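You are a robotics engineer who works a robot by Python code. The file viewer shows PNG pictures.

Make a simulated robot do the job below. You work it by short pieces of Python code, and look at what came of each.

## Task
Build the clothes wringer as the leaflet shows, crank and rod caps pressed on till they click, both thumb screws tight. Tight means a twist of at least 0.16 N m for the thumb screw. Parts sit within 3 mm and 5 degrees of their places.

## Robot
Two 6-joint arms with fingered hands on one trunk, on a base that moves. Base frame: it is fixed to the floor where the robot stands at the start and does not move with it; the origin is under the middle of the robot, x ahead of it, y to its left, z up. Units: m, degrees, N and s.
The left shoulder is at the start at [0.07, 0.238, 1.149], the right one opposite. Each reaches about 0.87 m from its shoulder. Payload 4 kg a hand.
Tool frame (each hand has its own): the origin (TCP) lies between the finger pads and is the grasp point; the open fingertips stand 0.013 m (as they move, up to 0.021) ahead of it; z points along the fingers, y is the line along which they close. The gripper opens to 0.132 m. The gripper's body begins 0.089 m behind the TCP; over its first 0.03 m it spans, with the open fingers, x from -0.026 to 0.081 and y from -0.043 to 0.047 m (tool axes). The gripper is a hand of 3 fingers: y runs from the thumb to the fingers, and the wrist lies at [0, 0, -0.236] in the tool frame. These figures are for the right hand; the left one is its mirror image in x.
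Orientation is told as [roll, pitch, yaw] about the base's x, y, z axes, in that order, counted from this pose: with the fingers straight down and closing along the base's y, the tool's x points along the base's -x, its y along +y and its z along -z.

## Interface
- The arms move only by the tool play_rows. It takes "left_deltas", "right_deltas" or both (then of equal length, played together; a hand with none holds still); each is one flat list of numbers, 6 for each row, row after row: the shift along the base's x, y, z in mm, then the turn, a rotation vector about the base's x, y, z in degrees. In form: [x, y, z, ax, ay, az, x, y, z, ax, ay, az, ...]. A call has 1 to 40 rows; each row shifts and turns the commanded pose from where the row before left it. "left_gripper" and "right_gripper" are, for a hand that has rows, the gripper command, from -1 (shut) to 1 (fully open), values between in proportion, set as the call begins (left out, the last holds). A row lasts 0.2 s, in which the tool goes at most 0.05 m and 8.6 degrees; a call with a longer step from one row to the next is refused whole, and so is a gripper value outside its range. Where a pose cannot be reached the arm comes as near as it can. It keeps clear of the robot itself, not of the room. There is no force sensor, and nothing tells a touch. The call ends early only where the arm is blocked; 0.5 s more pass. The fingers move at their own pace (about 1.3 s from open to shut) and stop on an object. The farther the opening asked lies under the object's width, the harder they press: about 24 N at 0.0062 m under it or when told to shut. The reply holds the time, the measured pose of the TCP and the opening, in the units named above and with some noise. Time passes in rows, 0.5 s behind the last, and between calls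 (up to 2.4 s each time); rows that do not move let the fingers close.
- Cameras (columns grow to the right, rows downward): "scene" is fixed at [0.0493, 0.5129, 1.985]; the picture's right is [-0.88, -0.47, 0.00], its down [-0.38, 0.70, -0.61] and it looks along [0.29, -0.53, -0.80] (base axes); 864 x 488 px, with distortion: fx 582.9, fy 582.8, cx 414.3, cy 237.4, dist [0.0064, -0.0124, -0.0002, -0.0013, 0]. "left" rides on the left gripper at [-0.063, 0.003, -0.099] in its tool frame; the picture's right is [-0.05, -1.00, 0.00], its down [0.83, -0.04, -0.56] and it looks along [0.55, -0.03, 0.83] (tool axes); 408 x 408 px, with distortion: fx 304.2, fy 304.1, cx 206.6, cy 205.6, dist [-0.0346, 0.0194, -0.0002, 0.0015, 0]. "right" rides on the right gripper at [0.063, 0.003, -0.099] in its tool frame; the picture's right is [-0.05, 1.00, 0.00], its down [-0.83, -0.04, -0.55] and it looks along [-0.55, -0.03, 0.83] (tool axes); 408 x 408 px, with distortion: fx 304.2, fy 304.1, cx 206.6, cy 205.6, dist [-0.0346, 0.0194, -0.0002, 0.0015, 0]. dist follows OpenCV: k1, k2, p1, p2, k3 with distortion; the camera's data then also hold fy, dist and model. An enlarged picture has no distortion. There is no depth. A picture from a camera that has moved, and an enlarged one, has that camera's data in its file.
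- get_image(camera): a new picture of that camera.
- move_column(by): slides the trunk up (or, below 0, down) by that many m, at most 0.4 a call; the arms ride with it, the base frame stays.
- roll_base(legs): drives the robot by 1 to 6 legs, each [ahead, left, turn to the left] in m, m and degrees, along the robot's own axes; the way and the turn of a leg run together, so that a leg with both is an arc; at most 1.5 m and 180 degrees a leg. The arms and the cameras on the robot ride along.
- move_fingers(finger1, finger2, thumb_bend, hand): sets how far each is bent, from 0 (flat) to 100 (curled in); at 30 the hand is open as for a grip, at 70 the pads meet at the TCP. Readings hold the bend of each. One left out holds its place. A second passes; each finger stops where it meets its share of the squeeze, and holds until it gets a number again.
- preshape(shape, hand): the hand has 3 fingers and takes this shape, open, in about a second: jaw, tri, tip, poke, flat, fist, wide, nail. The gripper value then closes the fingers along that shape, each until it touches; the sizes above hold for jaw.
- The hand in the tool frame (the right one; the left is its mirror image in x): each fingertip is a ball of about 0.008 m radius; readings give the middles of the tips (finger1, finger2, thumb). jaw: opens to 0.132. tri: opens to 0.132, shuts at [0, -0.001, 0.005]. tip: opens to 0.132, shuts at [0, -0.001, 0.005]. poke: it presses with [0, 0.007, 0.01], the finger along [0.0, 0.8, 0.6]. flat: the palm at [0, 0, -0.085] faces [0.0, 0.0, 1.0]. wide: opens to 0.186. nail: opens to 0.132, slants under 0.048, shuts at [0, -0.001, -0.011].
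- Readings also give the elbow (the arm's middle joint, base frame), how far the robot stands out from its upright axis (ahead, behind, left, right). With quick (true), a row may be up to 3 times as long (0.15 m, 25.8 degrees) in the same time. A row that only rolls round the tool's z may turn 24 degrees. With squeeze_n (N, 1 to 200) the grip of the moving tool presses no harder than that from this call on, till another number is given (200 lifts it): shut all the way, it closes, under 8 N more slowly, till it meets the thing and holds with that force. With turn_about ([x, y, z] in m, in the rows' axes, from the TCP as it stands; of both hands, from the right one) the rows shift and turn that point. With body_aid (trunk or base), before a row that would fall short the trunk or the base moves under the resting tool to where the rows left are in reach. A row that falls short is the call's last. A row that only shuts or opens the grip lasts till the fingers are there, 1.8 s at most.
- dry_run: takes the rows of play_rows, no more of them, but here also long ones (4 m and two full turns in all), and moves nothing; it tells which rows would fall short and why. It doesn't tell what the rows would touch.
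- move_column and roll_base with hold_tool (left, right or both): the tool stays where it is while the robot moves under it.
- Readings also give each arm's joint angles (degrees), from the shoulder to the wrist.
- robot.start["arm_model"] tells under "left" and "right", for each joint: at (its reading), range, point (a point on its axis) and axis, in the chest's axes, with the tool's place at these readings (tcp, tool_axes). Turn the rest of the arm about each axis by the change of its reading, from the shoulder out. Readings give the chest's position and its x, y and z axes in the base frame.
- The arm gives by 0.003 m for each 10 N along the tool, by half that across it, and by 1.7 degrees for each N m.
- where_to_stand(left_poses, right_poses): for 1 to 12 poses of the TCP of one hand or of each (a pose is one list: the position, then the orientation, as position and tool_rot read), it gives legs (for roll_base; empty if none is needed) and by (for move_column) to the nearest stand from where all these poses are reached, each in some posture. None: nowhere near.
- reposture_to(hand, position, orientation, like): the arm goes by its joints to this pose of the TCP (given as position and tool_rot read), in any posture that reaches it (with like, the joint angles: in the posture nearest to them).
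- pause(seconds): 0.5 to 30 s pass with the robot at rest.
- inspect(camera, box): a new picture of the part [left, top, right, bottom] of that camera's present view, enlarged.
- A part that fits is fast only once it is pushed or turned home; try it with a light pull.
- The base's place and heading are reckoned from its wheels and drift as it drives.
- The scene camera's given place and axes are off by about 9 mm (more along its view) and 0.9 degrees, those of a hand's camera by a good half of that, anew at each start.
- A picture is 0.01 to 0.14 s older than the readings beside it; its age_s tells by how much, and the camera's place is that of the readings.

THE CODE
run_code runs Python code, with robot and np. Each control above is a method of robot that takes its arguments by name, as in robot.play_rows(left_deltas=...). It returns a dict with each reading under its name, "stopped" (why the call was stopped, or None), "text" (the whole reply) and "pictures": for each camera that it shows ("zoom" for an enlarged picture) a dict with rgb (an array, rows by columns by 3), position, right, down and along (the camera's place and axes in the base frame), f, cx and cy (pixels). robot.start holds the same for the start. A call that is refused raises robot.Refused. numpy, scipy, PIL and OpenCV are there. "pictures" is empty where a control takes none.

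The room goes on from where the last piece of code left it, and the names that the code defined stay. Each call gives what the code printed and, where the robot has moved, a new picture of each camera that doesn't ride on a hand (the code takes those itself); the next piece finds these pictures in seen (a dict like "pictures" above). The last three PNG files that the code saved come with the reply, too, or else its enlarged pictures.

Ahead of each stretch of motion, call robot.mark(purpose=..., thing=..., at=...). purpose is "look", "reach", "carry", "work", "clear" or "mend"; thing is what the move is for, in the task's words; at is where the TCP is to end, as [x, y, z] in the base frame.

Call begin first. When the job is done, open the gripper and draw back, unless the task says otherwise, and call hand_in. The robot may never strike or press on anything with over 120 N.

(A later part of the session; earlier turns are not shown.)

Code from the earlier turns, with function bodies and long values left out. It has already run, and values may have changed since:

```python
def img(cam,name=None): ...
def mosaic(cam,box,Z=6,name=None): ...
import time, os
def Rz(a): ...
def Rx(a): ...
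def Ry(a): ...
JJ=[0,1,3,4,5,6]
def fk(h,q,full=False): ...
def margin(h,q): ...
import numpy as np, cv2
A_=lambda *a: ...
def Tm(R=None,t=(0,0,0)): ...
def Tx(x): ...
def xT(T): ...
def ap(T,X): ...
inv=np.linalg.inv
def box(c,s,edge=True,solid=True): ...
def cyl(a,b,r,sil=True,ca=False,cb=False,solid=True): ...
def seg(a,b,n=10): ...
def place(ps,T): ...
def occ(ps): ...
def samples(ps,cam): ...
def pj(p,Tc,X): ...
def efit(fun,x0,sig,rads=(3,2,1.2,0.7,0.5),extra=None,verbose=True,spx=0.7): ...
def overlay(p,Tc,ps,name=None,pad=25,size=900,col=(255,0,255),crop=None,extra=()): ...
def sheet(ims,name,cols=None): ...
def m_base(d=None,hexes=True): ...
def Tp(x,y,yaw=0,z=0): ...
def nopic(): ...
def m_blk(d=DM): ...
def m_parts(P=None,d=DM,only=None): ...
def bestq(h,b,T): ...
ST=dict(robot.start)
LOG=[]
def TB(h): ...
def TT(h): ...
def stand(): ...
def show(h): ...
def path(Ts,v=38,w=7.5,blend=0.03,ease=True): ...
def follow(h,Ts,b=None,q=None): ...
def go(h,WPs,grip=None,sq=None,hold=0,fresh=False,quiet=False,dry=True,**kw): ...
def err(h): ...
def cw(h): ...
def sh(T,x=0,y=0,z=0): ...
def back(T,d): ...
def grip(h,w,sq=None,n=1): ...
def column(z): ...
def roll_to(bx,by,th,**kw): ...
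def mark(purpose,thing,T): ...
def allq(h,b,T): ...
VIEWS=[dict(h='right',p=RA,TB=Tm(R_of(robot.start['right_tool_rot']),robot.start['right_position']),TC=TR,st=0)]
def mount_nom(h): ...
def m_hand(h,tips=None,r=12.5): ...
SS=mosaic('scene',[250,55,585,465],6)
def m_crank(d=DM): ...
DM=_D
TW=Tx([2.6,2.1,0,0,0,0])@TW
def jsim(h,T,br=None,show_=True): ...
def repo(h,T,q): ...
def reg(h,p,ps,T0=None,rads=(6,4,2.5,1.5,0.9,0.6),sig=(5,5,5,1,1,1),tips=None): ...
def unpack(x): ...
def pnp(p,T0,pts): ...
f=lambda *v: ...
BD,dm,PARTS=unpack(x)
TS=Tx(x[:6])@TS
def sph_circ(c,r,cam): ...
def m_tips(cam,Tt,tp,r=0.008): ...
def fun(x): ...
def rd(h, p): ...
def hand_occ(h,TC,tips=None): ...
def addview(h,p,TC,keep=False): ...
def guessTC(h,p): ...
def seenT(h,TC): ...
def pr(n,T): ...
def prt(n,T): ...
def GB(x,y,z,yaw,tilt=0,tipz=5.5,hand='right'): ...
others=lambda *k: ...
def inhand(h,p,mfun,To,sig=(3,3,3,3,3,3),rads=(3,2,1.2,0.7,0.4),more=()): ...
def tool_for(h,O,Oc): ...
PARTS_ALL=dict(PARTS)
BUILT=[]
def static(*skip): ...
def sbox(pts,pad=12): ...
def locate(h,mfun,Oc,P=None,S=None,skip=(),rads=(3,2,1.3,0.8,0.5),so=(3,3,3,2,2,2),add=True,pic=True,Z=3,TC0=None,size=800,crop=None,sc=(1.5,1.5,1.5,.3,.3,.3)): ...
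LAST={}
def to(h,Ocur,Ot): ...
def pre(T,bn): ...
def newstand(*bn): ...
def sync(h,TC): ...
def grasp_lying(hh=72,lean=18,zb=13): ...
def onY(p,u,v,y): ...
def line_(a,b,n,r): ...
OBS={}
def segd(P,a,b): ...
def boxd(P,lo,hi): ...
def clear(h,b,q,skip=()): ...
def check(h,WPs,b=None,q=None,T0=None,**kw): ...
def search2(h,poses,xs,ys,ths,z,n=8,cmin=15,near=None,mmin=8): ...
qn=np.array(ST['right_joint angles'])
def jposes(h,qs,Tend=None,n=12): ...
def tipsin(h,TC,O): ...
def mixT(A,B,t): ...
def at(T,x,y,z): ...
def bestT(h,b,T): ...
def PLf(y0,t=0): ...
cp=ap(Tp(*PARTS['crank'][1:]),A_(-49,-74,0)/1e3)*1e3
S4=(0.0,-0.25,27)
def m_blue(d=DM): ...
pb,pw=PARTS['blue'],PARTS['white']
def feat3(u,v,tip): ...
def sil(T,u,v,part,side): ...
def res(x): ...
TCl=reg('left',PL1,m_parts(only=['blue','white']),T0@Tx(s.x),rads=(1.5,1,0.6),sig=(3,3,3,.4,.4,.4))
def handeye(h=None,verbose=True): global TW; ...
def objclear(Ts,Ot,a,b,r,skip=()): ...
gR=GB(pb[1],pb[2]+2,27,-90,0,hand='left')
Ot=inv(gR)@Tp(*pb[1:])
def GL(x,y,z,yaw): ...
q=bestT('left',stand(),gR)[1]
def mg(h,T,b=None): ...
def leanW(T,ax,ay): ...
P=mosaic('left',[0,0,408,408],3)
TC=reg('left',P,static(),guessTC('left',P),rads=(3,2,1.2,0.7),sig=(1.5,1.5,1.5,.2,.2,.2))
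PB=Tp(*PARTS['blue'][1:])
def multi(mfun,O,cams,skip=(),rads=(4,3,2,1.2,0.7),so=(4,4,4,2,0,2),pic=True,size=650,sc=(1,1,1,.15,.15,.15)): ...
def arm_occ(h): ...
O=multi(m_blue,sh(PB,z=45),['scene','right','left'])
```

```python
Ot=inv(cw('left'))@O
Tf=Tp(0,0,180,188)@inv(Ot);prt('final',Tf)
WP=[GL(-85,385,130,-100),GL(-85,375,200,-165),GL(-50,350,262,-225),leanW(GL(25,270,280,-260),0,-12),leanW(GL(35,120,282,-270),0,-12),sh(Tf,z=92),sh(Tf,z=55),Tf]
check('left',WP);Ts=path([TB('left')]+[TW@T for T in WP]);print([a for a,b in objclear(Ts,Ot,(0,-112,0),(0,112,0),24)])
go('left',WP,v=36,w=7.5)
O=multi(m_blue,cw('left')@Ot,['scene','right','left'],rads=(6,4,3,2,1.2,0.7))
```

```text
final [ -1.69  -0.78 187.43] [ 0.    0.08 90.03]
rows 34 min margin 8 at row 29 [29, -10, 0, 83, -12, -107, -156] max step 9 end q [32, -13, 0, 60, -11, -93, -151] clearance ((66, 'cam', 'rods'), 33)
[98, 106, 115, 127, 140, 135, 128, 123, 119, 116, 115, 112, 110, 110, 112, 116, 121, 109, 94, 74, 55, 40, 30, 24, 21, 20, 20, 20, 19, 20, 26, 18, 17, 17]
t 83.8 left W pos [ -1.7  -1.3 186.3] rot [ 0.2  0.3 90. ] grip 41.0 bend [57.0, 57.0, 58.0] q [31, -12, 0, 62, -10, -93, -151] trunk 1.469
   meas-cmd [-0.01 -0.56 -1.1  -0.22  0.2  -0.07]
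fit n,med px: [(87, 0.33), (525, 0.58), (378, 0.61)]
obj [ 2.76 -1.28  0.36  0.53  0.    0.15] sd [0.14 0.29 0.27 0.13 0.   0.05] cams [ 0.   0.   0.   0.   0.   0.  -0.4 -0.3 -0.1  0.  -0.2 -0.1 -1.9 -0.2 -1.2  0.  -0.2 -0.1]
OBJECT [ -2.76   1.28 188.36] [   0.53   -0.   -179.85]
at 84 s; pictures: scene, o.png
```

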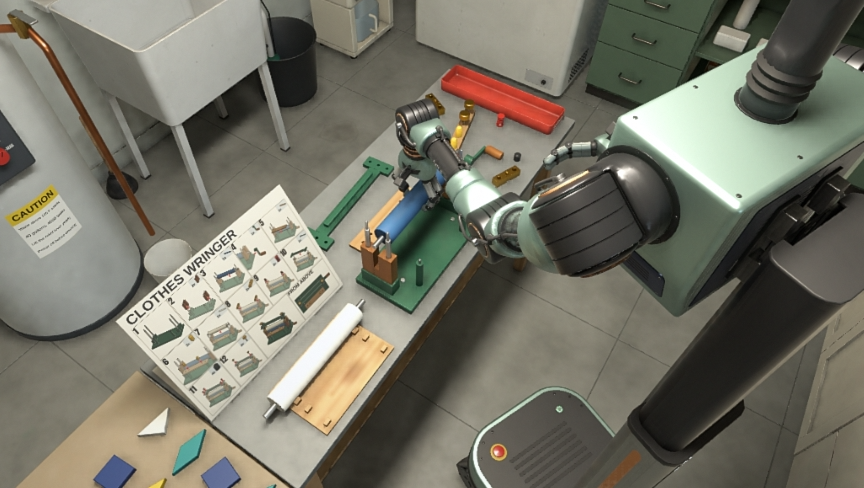

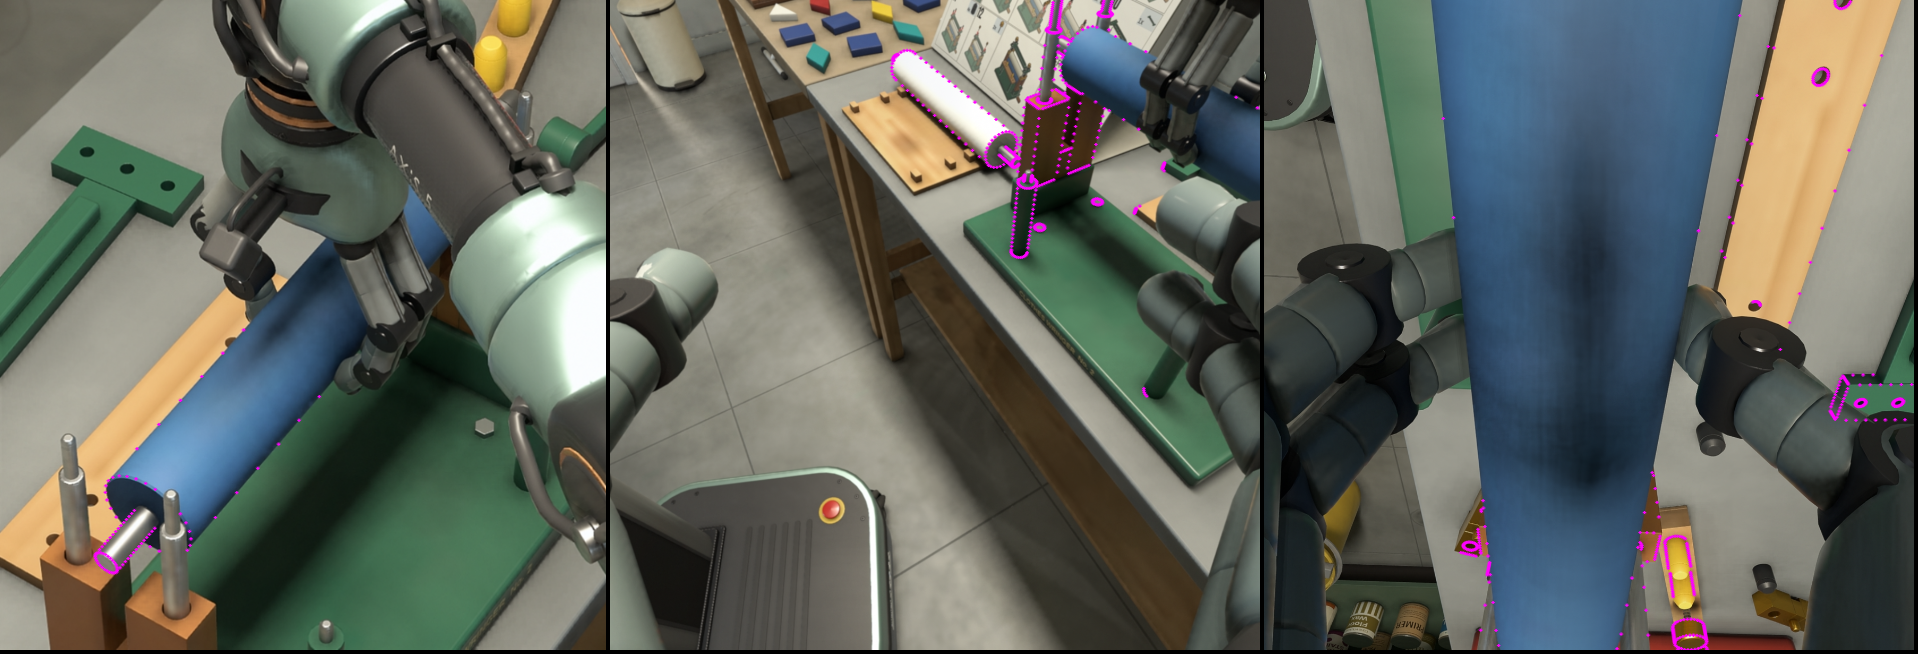

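```python
go('left',[to('left',O,Tp(0,0,180,181)),to('left',O,Tp(0,0,180,161))],v=12,blend=0.002)
O=multi(m_blue,Tp(0,0,180,161),['scene','right','left'],rads=(3,2,1.2,0.7),pic=False)
```

```text
t 85.0 left W pos [ -0.4  -3.4 160.7] rot [ 0.5 -0.3 90. ] grip 41.0 bend [57.0, 57.0, 58.0] q [33, -12, 0, 54, -10, -88, -150] trunk 1.469
   meas-cmd [-1.47 -1.39  0.68 -0.15  0.5   0.09]
fit n,med px: [(86, 0.43), (493, 0.53), (240, 0.6)]
obj [ 2.6  -0.49  0.99 -0.12  0.    0.1 ] sd [0.12 0.25 0.24 0.11 0.   0.05] cams [ 0.   0.   0.   0.   0.   0.  -0.3 -0.4 -0.2  0.  -0.1 -0.1 -3.4 -0.3 -0.3 -0.  -0.1 -0.1]
OBJECT [ -2.6    0.49 161.99] [  -0.12    0.   -179.9 ]
at 85 s; pictures: scene, n.png
```

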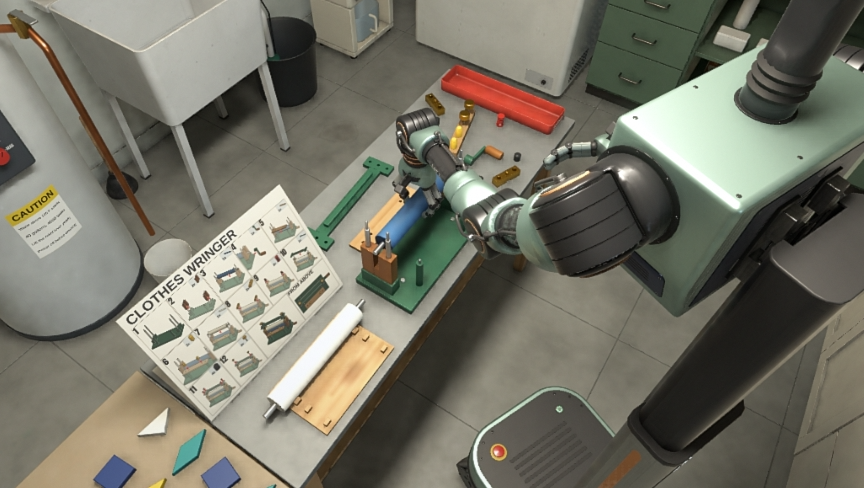

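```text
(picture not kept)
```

```python
F=LAST['F']
S=F[0][0];uv=pj(S,TS,A_(0,0.15,0.155))[0]
Z6=mosaic('right',[250,0,380,120],6);uv2=pj(Z6,F[1][1],A_(0,0.15,0.155))[0]
sheet([overlay(S,TS,static()+place(m_blue(),O),size=700,crop=[uv[0]-110,uv[1]-130,uv[0]+130,uv[1]+110]),overlay(Z6,F[1][1],static()+place(m_blue(),O),size=700,crop=[uv2[0]-180,uv2[1]-160,uv2[0]+220,uv2[1]+240])],'o.png')
for l in LOG[-3:]: print(l['left_position'],l['left_joint angles'],l['chest position'],l['robot x, y, heading'])
```

```text
[0.4288, 0.1172, 0.8555] [-9.7, 33.9, 0.0, 83.0, 34.6, -74.4, 18.9] [-0.0931, -0.1196, 1.4687] [-0.0967, -0.1198, -28.4]
[0.4714, -0.2773, 0.9667] [31.3, -12.5, 0.0, 61.5, -10.4, -93.2, -151.0] [-0.0934, -0.1231, 1.4687] [-0.0967, -0.1198, -28.4]
[0.4725, -0.2795, 0.9411] [33.1, -11.9, 0.0, 53.7, -10.0, -87.8, -149.9] [-0.0935, -0.1231, 1.4687] [-0.0967, -0.1198, -28.4]
at 85 s; pictures: o.png
```

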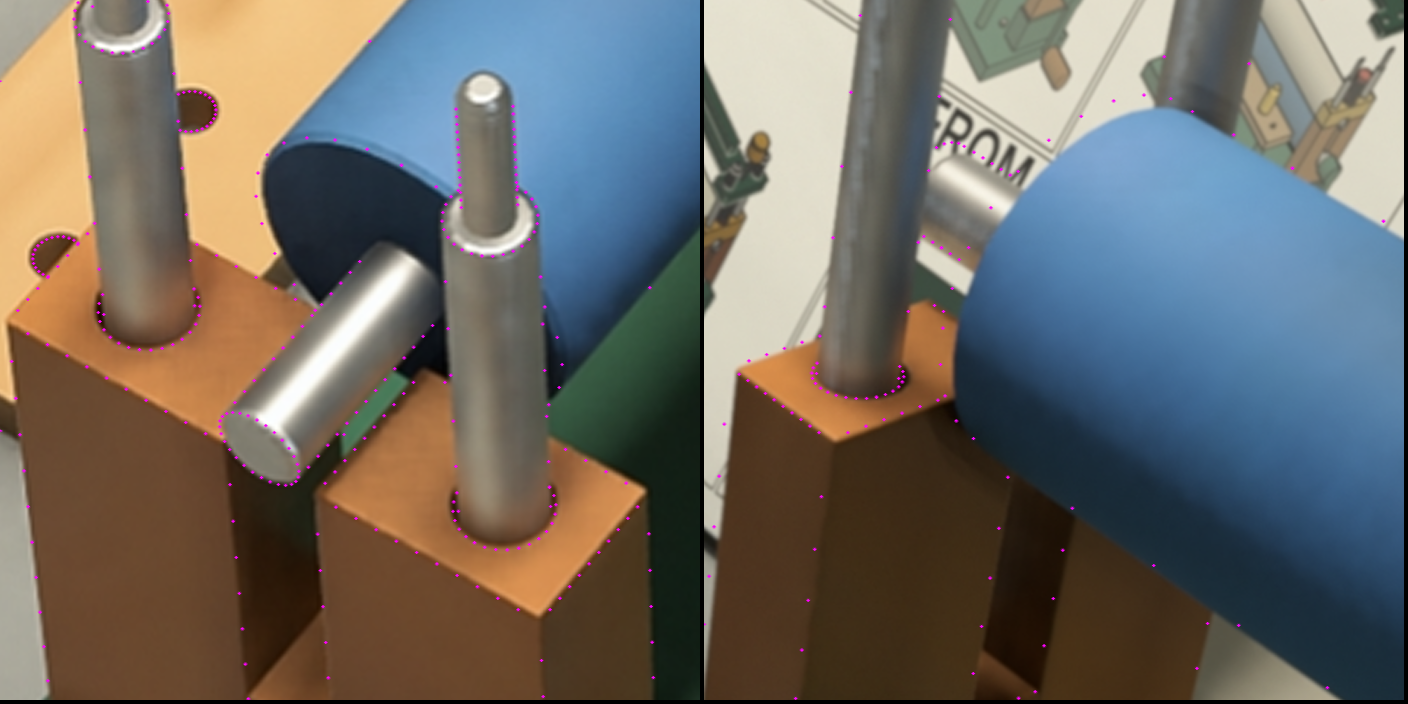

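```python
go('left',[to('left',O,Tp(0,0,180,159)),to('left',O,Tp(0,0,180,141))],v=7,blend=0)
O=multi(m_blue,Tp(0,0,180,141),['scene','right','left'],rads=(3,2,1.2,0.7),pic=False)
if abs(O[2,3]*1e3-141)<2.5 and abs(xT(inv(Tp(0,0,180,141))@O)[3])<1:
    T1=to('left',O,Tp(0,0,180,98.5));go('left',T1,v=14)
    O=multi(m_blue,Tp(0,0,180,99),['scene','right','left'],rads=(3,2,1.2,0.7),size=550)
```

```text
t 86.3 left W pos [  3.2  -2.8 139.5] rot [ 0.5 -0.3 90. ] grip 41.0 bend [57.0, 57.0, 58.0] q [35, -11, 0, 47, -9, -83, -149] trunk 1.469
   meas-cmd [-0.5  -0.27  0.46 -0.03  0.5   0.18]
fit n,med px: [(63, 0.56), (528, 0.55), (153, 0.64)]
obj [-2.11  0.03 -0.05  0.72  0.    0.3 ] sd [0.23 0.26 0.39 0.18 0.   0.1 ] cams [ 0.   0.   0.   0.   0.   0.  -0.5 -0.3 -0.1  0.  -0.2 -0.1 -0.4  0.  -1.1  0.1 -0.2  0.2]
OBJECT [  2.11  -0.03 140.95] [   0.72   -0.   -179.7 ]
t 87.7 left W pos [ 0.6 -4.7 98.5] rot [ 0.2 -0.7 89.6] grip 41.0 bend [58.0, 58.0, 58.0] q [40, -11, 0, 31, -9, -72, -148] trunk 1.469
   meas-cmd [-0.92 -2.14  1.94 -0.35  0.2   0.09]
fit n,med px: [(53, 0.41), (518, 0.64), (84, 0.42)]
obj [ 0.01  0.75 -0.53 -0.01  0.   -0.26] sd [0.15 0.26 0.37 0.17 0.   0.06] cams [ 0.   0.   0.   0.   0.   0.  -0.4 -0.4  0.6  0.  -0.2 -0.1 -2.2 -1.  -0.3  0.1 -0.2  0. ]
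OBJECT [-0.01 -0.75 98.47] [ -0.01  -0.   179.74]
at 88 s; pictures: scene, n.png, o.png
```

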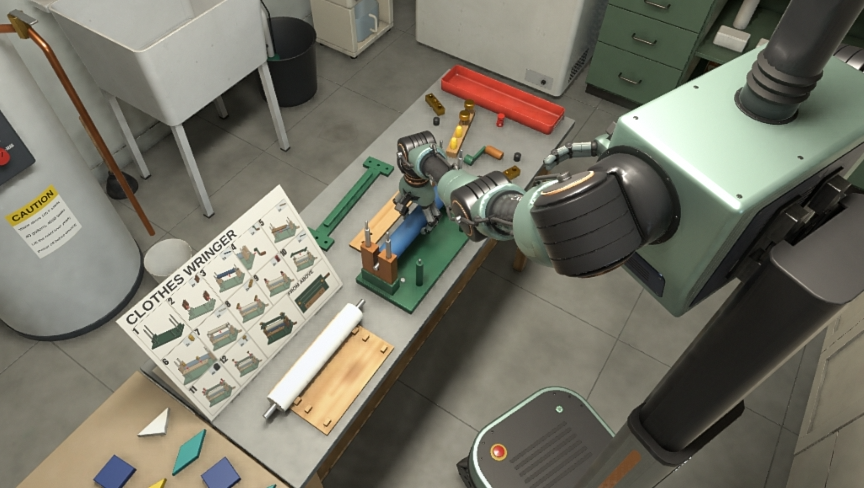

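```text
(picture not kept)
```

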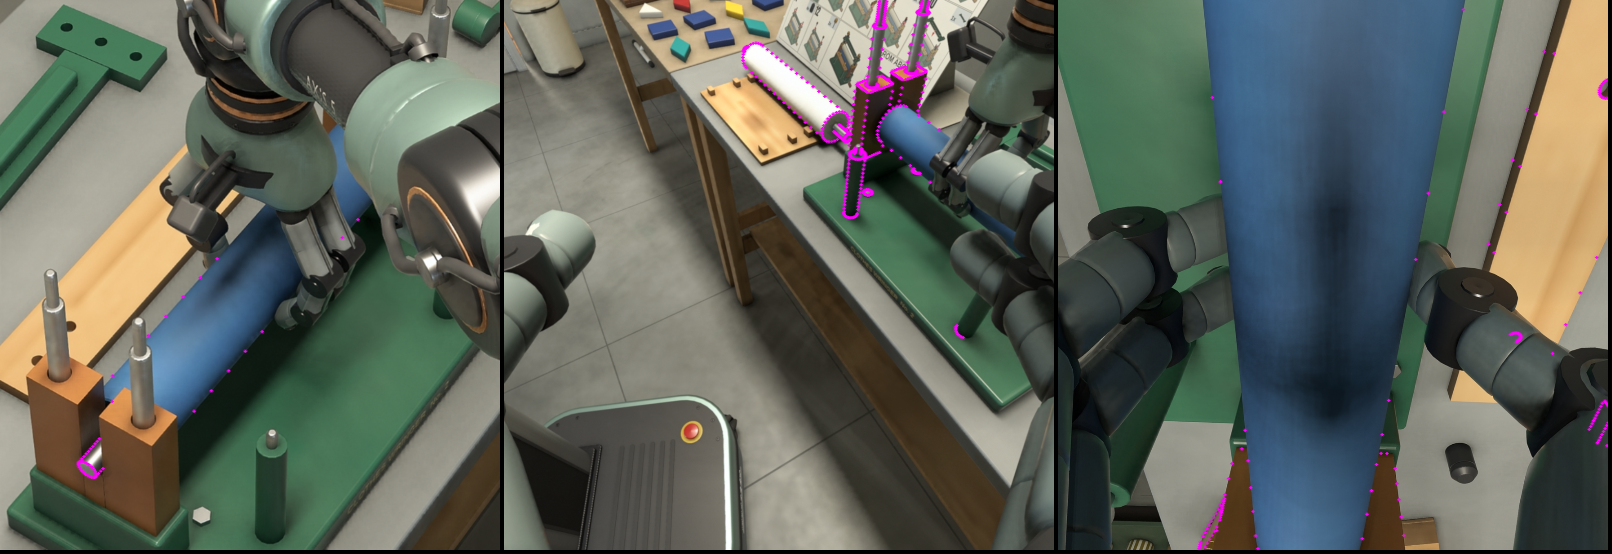

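```python
_cl=clear
def clear(h,b,q,skip=(),w=None):
    out=_cl(h,b,q,skip);p,R=fk(h,q);T=inv(TW)@Tm(Rz(b[2]),(b[0],b[1],b[3]))@Tm(R,p);w=(ST[h+'_grip_width']*1e3 if w is None else w)/2
    for k,O in OBS.items():
        if k in skip: continue
        L=ap(inv(T),O[:,:3]/1e3)*1e3
        d=np.minimum(boxd(L,(-23,w,-89),(23,max(w+30,50),13)),boxd(L,(-11,-max(w+30,50),-89),(11,-w,13)))
        out.append((round(float((d-O[:,3]).min())),'fingers',k))
    return sorted(out)[:2]
BUILT.append((m_blue,Tp(0,-0.5,180,99)))
pw=PARTS['white'];hovW=GB(pw[1],pw[2],140,90,0,hand='left')
mark('clear','blue roller',hovW)
grip('left',70)
print(bestq('left',stand(),hovW),bestq('left',stand(),sh(hovW,z=-113)))
c=cw('left')
WP=[sh(c,z=70),GL(-60,35,200,90),GL(-125,140,190,90),GL(-90,270,165,90),hovW]
check('left',WP)
WP2=[sh(c,z=90),GL(10,20,265,90),leanW(GL(25,150,272,90),0,-10),GL(10,270,230,90),hovW]
check('left',WP2);nopic()
```

```text
t 88.9 left W pos [ 1.  -4.6 96.3] rot [ 0.2 -0.7 89.6] grip 68.9 bend [49.0, 49.0, 49.0] q [40, -11, 0, 30, -9, -71, -148] trunk 1.468
   tips [[-12.2, 41.7, 5.6], [12.7, 43.2, 4.9], [0.7, -44.4, 4.4]]
(8, [4, 37, 0, 78, 37, -85, -164]) (-4, [13, 27, 0, 49, 29, -67, -176])
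rows 16 min margin 8 at row 15 [4, 37, 0, 78, 37, -85, -164] max step 15 end q [4, 37, 0, 78, 37, -85, -164] clearance ((21, 'fingers', 'rods'), 7)
rows 16 min margin 8 at row 6 [24, -3, 0, 89, -5, -107, -158] max step 13 end q [4, 37, 0, 78, 37, -85, -164] clearance ((4, 'fingers', 'rods'), 8)
at 89 s; pictures: scene, n.png
```

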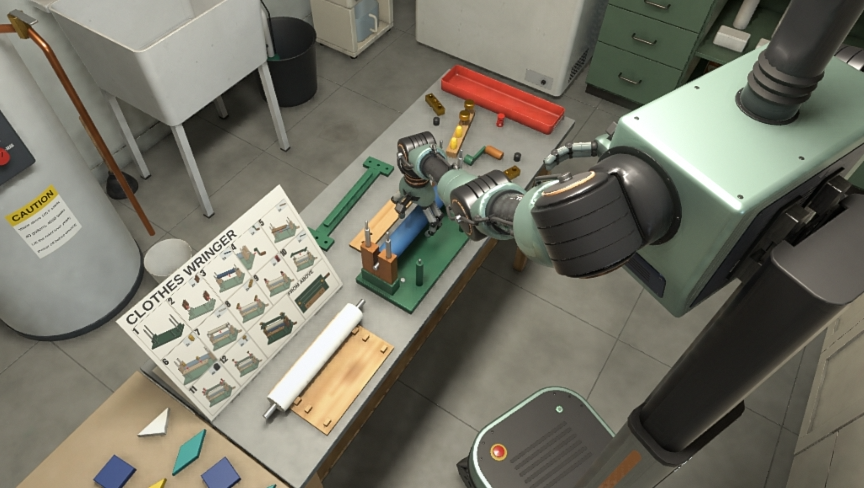

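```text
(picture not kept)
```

```python
hovW=GB(pw[1],pw[2],150,-90,0,hand='left')
WP=[sh(c,z=70),GL(-60,35,200,90),GL(-128,140,192,110),GL(-95,280,170,190),hovW]
check('left',WP)
go('left',WP)
S4=(0.0,-0.27,27)
mark('reach','crank',GB(cp[0],cp[1],10,-3.8))
newstand(*S4);show('right');show('left')
qn=bestT('right',stand(),GB(cp[0],cp[1],100,-3.8));print(qn)
nopic()
```

```text
rows 30 min margin 9 at row 7 [-1, -5, 0, 108, -5, -106, -136] max step 15 end q [3, 38, 0, 80, 38, -86, 17] clearance ((21, 'fingers', 'rods'), 6)
DRY: left hand would fall short: row 3, 4, 5, 6, 7, 8 (row 3: the arm would meet the robot's body; short by 0.009 m and 0.0 degrees; another posture of the arm reaches the last pose; with body_aid the robot looks for a place from which the rows are in reach)
left fingertips at the last pose, as now bent (base frame): [[0.546, 0.092, 0.931], [0.549, 0.115, 0.931], [0.461, 0.111, 0.931]]
Traceback (most recent call last):
  File "code89", line 5, in <module>
    go('left',WP)
    ~~^^^^^^^^^^^
RuntimeError: dry run
at 89 s; pictures: scene
```

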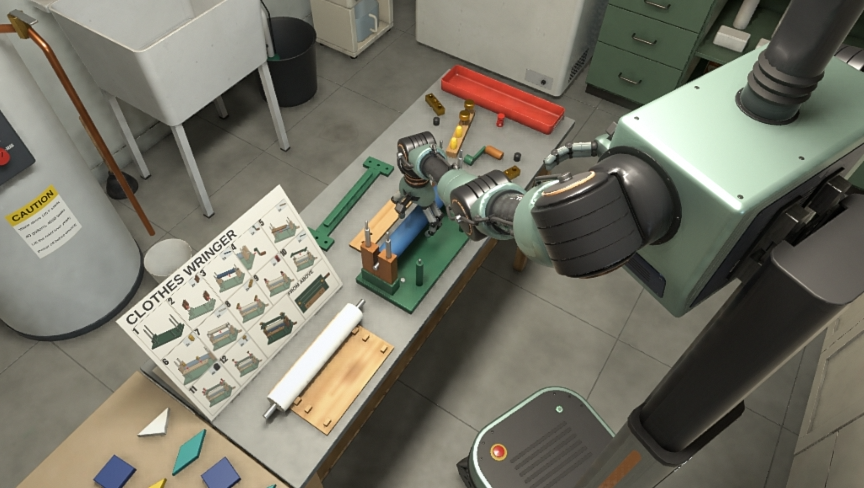

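```python
WP=[sh(c,z=110),GL(10,5,270,90),leanW(GL(30,130,286,90),0,-10),leanW(GL(15,260,265,130),0,-6),GL(-10,350,190,210),hovW]
check('left',WP)
go('left',WP)
S4=(0.0,-0.27,27)
mark('reach','crank',GB(cp[0],cp[1],10,-3.8))
newstand(*S4);show('right');show('left')
qn=bestT('right',stand(),GB(cp[0],cp[1],100,-3.8));print(qn)
nopic()
```

```text
rows 33 min margin 7 at row 9 [19, 9, 0, 97, 6, -108, -143] max step 12 end q [3, 38, 0, 80, 38, -86, 17] clearance ((16, 'fingers', 'rods'), 10)
t 96.7 left W pos [ -0.7 384.9 155.6] rot [ -0.1   0.2 -90. ] grip 69.4 bend [49.0, 49.0, 49.0] q [3, 38, 0, 81, 38, -86, 18] trunk 1.468
   meas-cmd [-0.06 -1.24  0.13  0.2   0.1  -0.03]
base [-0.0051, -0.2636, 26.6]
t 99.7 right W pos [-117.3   69.5  307.7] rot [  0.7  71.2 -63. ] grip 103.8 bend [39.0, 39.0, 39.0] q [-16, 22, 0, 110, 91, -79, 7] trunk 1.468
t 99.7 left W pos [-366.2  604.3  155.6] rot [ -0.1   0.2 -35.5] grip 69.4 bend [49.0, 49.0, 49.0] q [3, 38, 0, 81, 38, -86, 18] trunk 1.468
(np.float64(19.518162471403173), array([-46.4818,  66.8692,   0.    ,  89.2494,  67.5706, -43.3242, -55.654 ]))
at 100 s; pictures: scene, n.png
```

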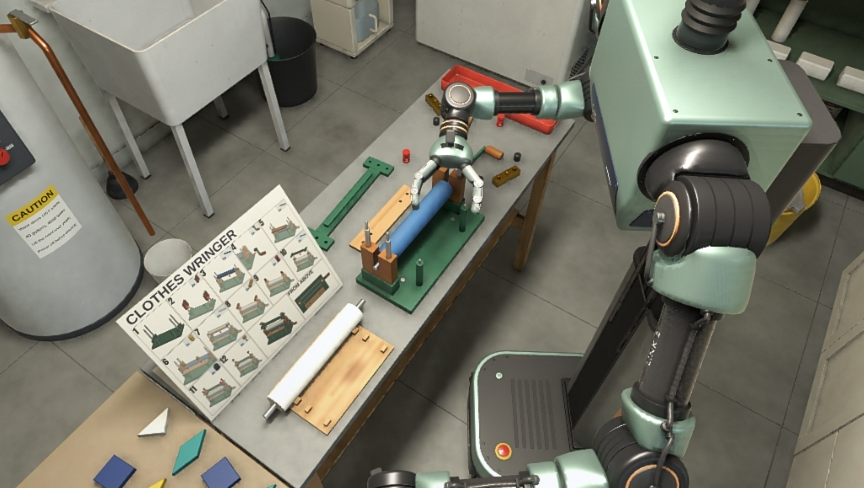

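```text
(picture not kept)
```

```python
P=mosaic('right',[0,0,408,408],3)
TC=reg('right',P,static(),guessTC('right',P),rads=(10,8,6,4,2.5,1.5,1,0.7),sig=(6,6,3,.4,.4,.6));addview('right',P,TC)
overlay(P,TC,static()+hand_occ('right',TC),'o.png',size=600,crop=[0,0,1224,1224])
OBS['roller']=np.array(line_((0,-115,99),(0,115,99),20,24)+line_((0,-160,99),(0,-182,99),4,9))
hovC=GB(cp[0]-10,cp[1],95,-3.8)
c=TT('right')
for WP in ([at(mixT(c,hovC,0.3),-40,-60,310),at(mixT(c,hovC,0.65),0,-230,280),at(mixT(c,hovC,0.9),0,-350,170),hovC],[at(mixT(c,hovC,0.5),-90,-80,290),at(mixT(c,hovC,0.85),-90,-230,200),hovC]):
    check('right',WP)
```

```text
fit n,med px: [(197, 0.54)]
reg [ 2.13 -2.07  0.63 -0.04 -0.4  -0.64] sd [0.74 0.81 0.95 0.15 0.13 0.15]
TW [ 470.84 -280.    780.18   -5.85] res [0.49, -0.12, -0.16, -0.04, -0.01, -0.06]
rows 17 min margin -99 at row 7 [-23, 71, 0, 107, 106, -73, -21] max step 36 end q [-50, 67, 0, 91, 67, -40, -53] clearance ((46, 'fingers', 'rods'), 6)
rows 18 min margin -99 at row 10 [-48, 86, 0, 124, 80, -48, -12] max step 26 end q [-50, 67, 0, 91, 67, -40, -53] clearance ((19, 'fingers', 'rods'), 9)
at 100 s; pictures: o.png
```

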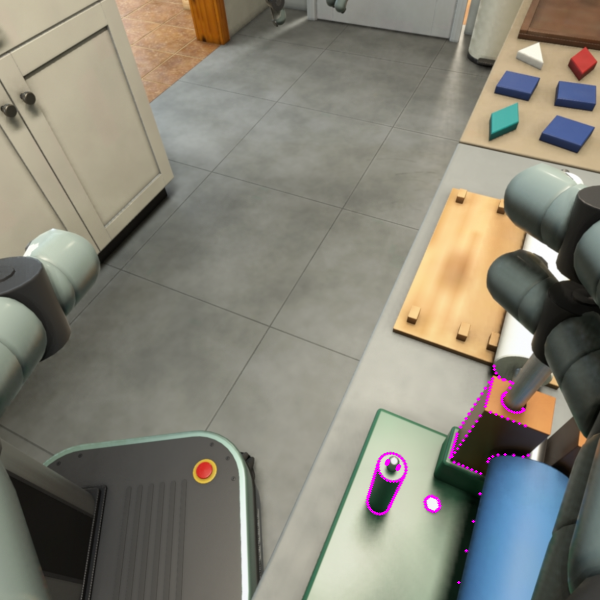

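```python
from scipy.optimize import minimize
def plan(h,Tend,cmin=22,zmin=None,q0=None,qg=None,b=None,w=None,verbose=True):
    b=b or stand();q0=np.array(ST[h+'_joint angles'] if q0 is None else q0,float);qg=bestT(h,b,Tend)[1] if qg is None else qg
    Tb=inv(TW)@Tm(Rz(b[2]),(b[0],b[1],b[3]));ts=np.linspace(0,1,13)
    ends=[clear(h,b,q,w=w)[0][0] for q in (q0,qg)];zs=[ap(Tb,fk(h,q)[0])[2]*1e3 for q in (q0,qg)]
    zmin=min(zs+[95]) if zmin is None else zmin
    def curve(x,ts):
        a=np.zeros(7);c=np.zeros(7);a[JJ]=x[:6];c[JJ]=x[6:]
        return [q0+(qg-q0)*t+4*t*(1-t)*a+10*t*(1-t)*(0.5-t)*c for t in ts]
    def cost(x):
        Q=curve(x,ts);P=np.array([ap(Tb,fk(h,q)[0])*1e3 for q in Q]);J=np.linalg.norm(np.diff(P,axis=0),axis=1).sum()/50+np.linalg.norm(np.diff(Q,axis=0),axis=1).sum()/20+0.002*x@x
        for q,p,t in zip(Q[1:-1],P[1:-1],ts[1:-1]):
            need=min(cmin,ends[0]+t*120,ends[1]+(1-t)*120)
            J+=0.05*max(0,need-clear_f(h,b,q,w))**2+0.02*max(0,zmin-p[2])**2+0.2*max(0,6-margin(h,q).min())**2+0.2*max(0,q[1]-80)**2+0.1*max(0,-q[1]-max(q[0]-12,0)*0.7+1)**2
        return J
    r=minimize(cost,np.zeros(12),method='BFGS',options=dict(maxiter=25,eps=0.3,gtol=1e-2))
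    Q=curve(r.x,np.linspace(0,1,25));F=[Tb@Tm(*fk(h,q)[::-1]) for q in Q]
    d0=xT(inv(F[0])@cw(h)) if verbose else np.zeros(6);d1=xT(inv(F[-1])@Tend)
    if verbose: print('plan cost %.1f'%r.fun,[np.round(f[:3,3]*1e3).astype(int).tolist() for f in F[::4]])
    return [f@Tx(d0+(d1-d0)*t) for f,t in zip(F,np.linspace(0,1,len(F)))][1:]
def clear_f(h,b,q,w=None):
    p,R,pts,axs=fk(h,q,True);Tb=inv(TW)@Tm(Rz(b[2]),(b[0],b[1],b[3]));pts=ap(Tb,pts)*1e3;T=Tb@Tm(R,p);a6=Tb[:3,:3]@axs[4]
    O=np.vstack(list(OBS.values()));P,r=O[:,:3],O[:,3];L=ap(inv(T),P/1e3)*1e3;L[:,0]*=1 if h=='right' else -1;w=(ST[h+'_grip_width']*1e3 if w is None else w)/2
    d=np.min([segd(P,pts[1],pts[2])-58,segd(P,pts[2],pts[4])-45,segd(P,pts[4]-a6*25,pts[4]+a6*25)-45,boxd(L,(-30,-48,-200),(30,48,-89)),boxd(L,(-50,-25,-145),(0,25,-110)),boxd(L,(0,-20,-135),(90,25,-85)),boxd(L,(-23,-max(w+30,50),-89),(23,max(w+30,50),13))],0)
    return float((d-r).min())
t=time.time();WP=plan('right',hovC,w=60);print(time.time()-t)
check('right',WP,blend=0);nopic()
```

```text
plan cost 17.2 [[-118, 71, 309], [-139, 16, 251], [-155, -64, 189], [-156, -164, 139], [-135, -267, 107], [-87, -353, 96], [-14, -402, 100]]
12.070094108581543
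rows 18 min margin 16 at row 17 [-50, 67, 0, 91, 67, -40, -53] max step 5 end q [-50, 67, 0, 91, 67, -40, -53] clearance ((12, 'fingers', 'posts'), 8)
at 100 s; pictures: n.png
```

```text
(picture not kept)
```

```python
go('right',WP,blend=0,grip=50,fresh=True)
P=mosaic('right',[0,0,408,408],3)
TC=reg('right',P,static('crank')+occ(m_parts(only=['crank'])),guessTC('right',P),rads=(6,4,2.5,1.5,1,0.7),sig=(4,4,3,.3,.3,.5));addview('right',P,TC)
prt('seen',seenT('right',TC))
overlay(P,TC,static()+hand_occ('right',TC),'o.png',size=1000,crop=[0,0,1224,1224]);
```

```text
t 103.8 right W pos [ -12.4 -404.2   99.5] rot [ 0.2  0.2 -4.1] grip 49.6 bend [55.0, 55.0, 55.0] q [-50, 67, 0, 90, 67, -40, -54] trunk 1.468
   meas-cmd [ 1.93 -1.9  -0.98  0.21  0.19 -0.25]
fit n,med px: [(361, 0.49)]
reg [-1.51 -4.58 -3.36  0.25 -0.05  0.62] sd [0.4  0.28 0.11 0.06 0.09 0.05]
TW [ 472.73 -278.99  780.27   -5.34] res [0.79, -0.06, 0.06, -0.32, 0.22, 0.03]
seen [ -18.37 -404.78   99.57] [ 0.53  0.42 -4.48]
at 104 s; pictures: scene, o.png
```

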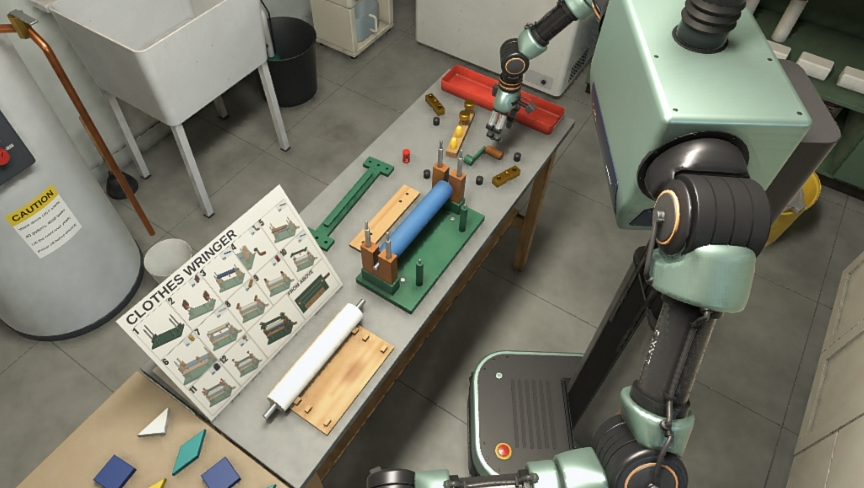

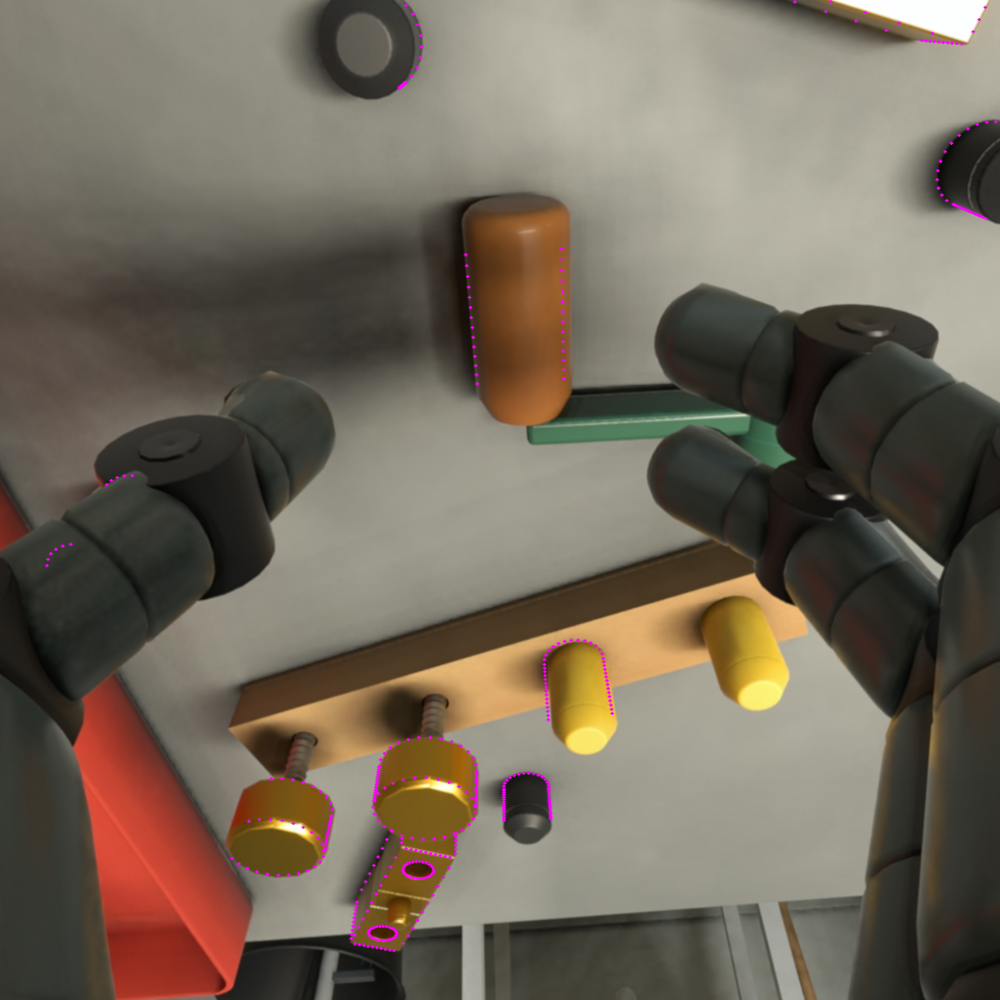

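```python
DM.update(uH=12.5,uA=73,uE=52,uT=8,uW=14,uX=0)
def m_crank(d=DM):
    L=d['uL'];A=d['uA'];r=d['uH']
    return [cyl((0,0,0),(-L,0,0),d['uR'],ca=True,cb=True),box((-L+d['uT']/2,-A/2-5,0),(d['uT'],A-10,d['uW']),edge=False),
      seg((-L+d['uT']-0.3,-16,d['uW']/2-0.3),(-L+d['uT']-0.3,-A,d['uW']/2-0.3)),seg((-L+0.3,-16,-d['uW']/2+0.3),(-L+0.3,-A+15,-d['uW']/2+0.3)),
      cyl((-L-4,-A,0),(-L-d['uE']+4,-A,0),r),cyl((-L,-A,0),(-L-d['uE'],-A,0),r-3.5,sil=False)]
PARTS['crank'][0]=m_crank
ks=['uR','uL','uA','uH','uT','uW'];OC0=Tp(*PARTS['crank'][1:])
VV=[(SS,TS,[]),(VIEWS[1]['p'],VIEWS[1]['TC'],[]),(VIEWS[2]['p'],VIEWS[2]['TC'],occ(place(m_blk(),Tp(*PARTS_ALL['blk2'][1:])))),(P,TC,hand_occ('right',TC))]
def fun(x):
    d=dict(DM,**dict(zip(ks,x[6:])));ob=place(m_crank(d),OC0@Tx(x[:6]));return [(p,T,ob+o+occ(m_base())) for p,T,o in VV]
x,sd=efit(fun,np.r_[np.zeros(6),[DM[k] for k in ks]],[2,2,1,1,1,2]+[1.5]*6,rads=(2,1.3,0.8,0.5));print(x,sd)
V=fun(x);sheet([overlay(*v,size=560) for v in V[:1]+V[2:]],'o.png')
DM.update(dict(zip(ks,x[6:])));OCR=OC0@Tx(x[:6]);pr('crank',OCR)
```

```text
fit n,med px: [(94, 0.29), (67, 0.58), (48, 0.53), (28, 0.17)]
[ 0.1087 -1.809  -0.5399 -0.1307 -0.3346 -0.2801 13.843  23.7251 71.4261 12.9079  8.     14.    ] [0.2511 0.2492 0.2785 0.3573 0.5258 0.3617 0.1699 0.326  0.3357 0.0802 1.5    1.5   ]
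crank [  49.46 -333.51   12.51] [-0.13 -0.33 -4.1 ]
at 104 s; pictures: o.png
```

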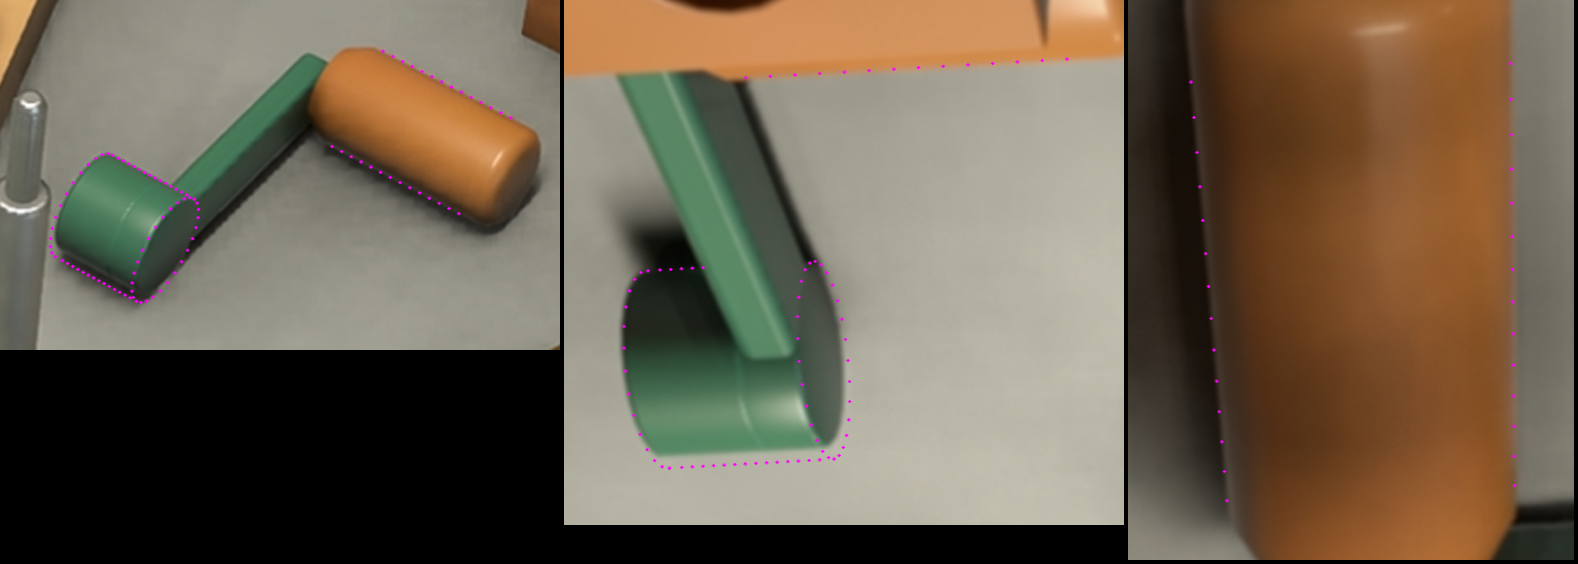

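```python
DM.update(uR=13,uL=23,uA=72,uH=12.9)
OCR=OCR@Tx([-0.2,0.4,0.3,0,0,0])
cp=ap(OCR,A_(-50,-72,0)/1e3)*1e3
gC=GB(cp[0],cp[1],10.8,-4.1)@Tm(None,(0,0.0015,0))
sync('right',TC)
go('right',[sh(gC,z=40),gC],v=18,grip=44)
P=mosaic('right',[0,0,408,408],3)
TC=reg('right',P,static('crank')+place(m_crank(),OCR),guessTC('right',P),rads=(3,2,1.2,0.7),sig=(1.5,1.5,1.5,.2,.2,.2))
print(tipsin('right',TC,OCR))
overlay(P,TC,static('crank')+place(m_crank(),OCR)+hand_occ('right',TC),'o.png',size=700,crop=[0,0,1224,1224]);
```

```text
t 106.0 right W pos [  -6.2 -399.3   17.5] rot [-0.6 -0.2 -3.8] grip 44.4 bend [57.0, 57.0, 57.0] q [-27, 44, 0, 70, 54, -50, -72] trunk 1.468
   meas-cmd [-0.57  0.52  1.23 -0.61 -0.16  0.34]
fit n,med px: [(97, 0.59)]
reg [-0.25 -0.33  0.08 -0.03 -0.13  0.28] sd [0.33 0.36 0.24 0.09 0.15 0.08]
[[ -63.8  -39.9   -1.3]
 [ -38.9  -39.5   -1.6]
 [ -51.2 -100.8    0.6]]
at 106 s; pictures: scene, o.png
```

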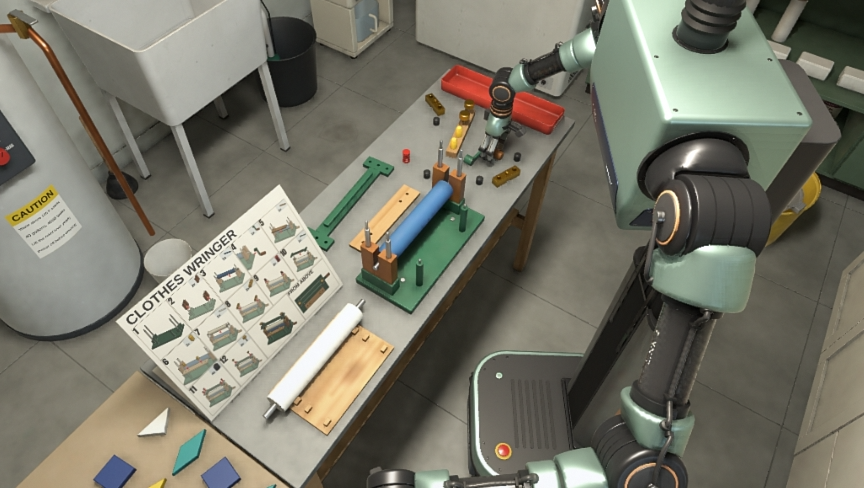

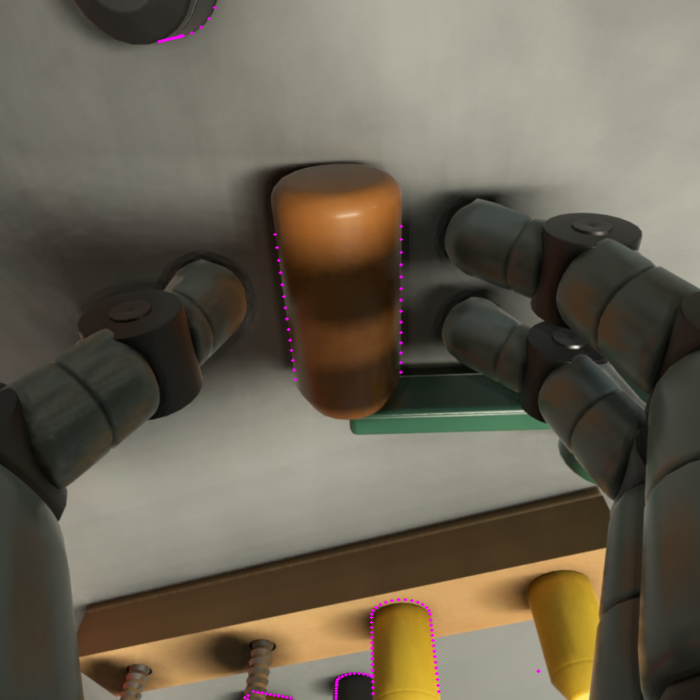

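```python
go('right',sh(cw('right'),z=-2),grip=0,sq=22,hold=3,dry=False);print(ST['right_fingertips'])
PARTS.pop('crank')
TC=guessTC('right',img('right'))
Oc=inv(TC)@OCR
def OK(y,ang=0,x=0,z=99): return Tm(Ry(ang)@Rz(90),(x/1e3,y/1e3,z/1e3))   # crank with its socket face at y; ang: arm turned down from level
Tpre=tool_for('right',OK(-250),Oc);prt('pre',Tpre)
c=cw('right')
WP=[sh(c,z=50),at(mixT(c,Tpre,0.4),25,-370,100),Tpre]
check('right',WP);check('right',[sh(Tpre,y=75)],T0=Tpre,q=bestT('right',stand(),Tpre)[1])
if ST['right_grip_width']>0.015:
    mark('carry','crank',sh(Tpre,y=75))
    go('right',WP)
    TC,Oc=locate('right',m_crank,Oc,rads=(4,3,2,1.2,0.7),size=800)
```

```text
t 107.3 right W pos [  -6.4 -398.1   15.5] rot [-0.5 -0.2 -3.8] grip 21.9 bend [64.0, 64.0, 63.0] q [-27, 44, 0, 70, 54, -50, -72] trunk 1.468
   meas-cmd [-0.78  1.7   1.23 -0.51 -0.17  0.34]
[[0.0114, 0.0195, 0.0052], [-0.0122, 0.0184, 0.0066], [-0.0001, -0.0214, 0.0049]]
pre [  68.96 -300.42  102.19] [-0.32  0.08 90.32]
rows 15 min margin 19 at row 14 [-17, 47, 0, 85, 48, -69, -153] max step 8 end q [-17, 47, 0, 85, 48, -69, -153] clearance ((89, 'fingers', 'roller'), 14)
rows 3 min margin 20 at row 0 [-16, 44, 0, 86, 45, -71, -152] max step 6 end q [-10, 36, 0, 88, 36, -78, -150] clearance ((19, 'fingers', 'roller'), 2)
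t 110.8 right W pos [  69.1 -297.6  103. ] rot [-0.8 -0.5 90.3] grip 22.1 bend [64.0, 64.0, 64.0] q [-19, 48, 0, 86, 49, -68, -152] trunk 1.468
   meas-cmd [ 0.11  2.84  0.84  0.59 -0.47  0.02]
fit n,med px: [(287, 0.56), (70, 0.38)]
cam [ 1.23 -0.4  -0.34  0.13  0.17  0.01] sd [0.29 0.23 0.18 0.04 0.06 0.04] 
obj [ 1.42  0.13 -0.91  0.87  0.65 -1.32] sd [1.6  0.85 1.74 1.17 1.46 0.69]
OBJECT [  -3.22 -246.97   99.02] [ 0.59  0.14 88.8 ]
TW [ 473.51 -278.56  780.22   -5.37] res [0.23, 0.57, 0.06, -0.14, 0.12, -0.07]
at 111 s; pictures: scene, o.png
```

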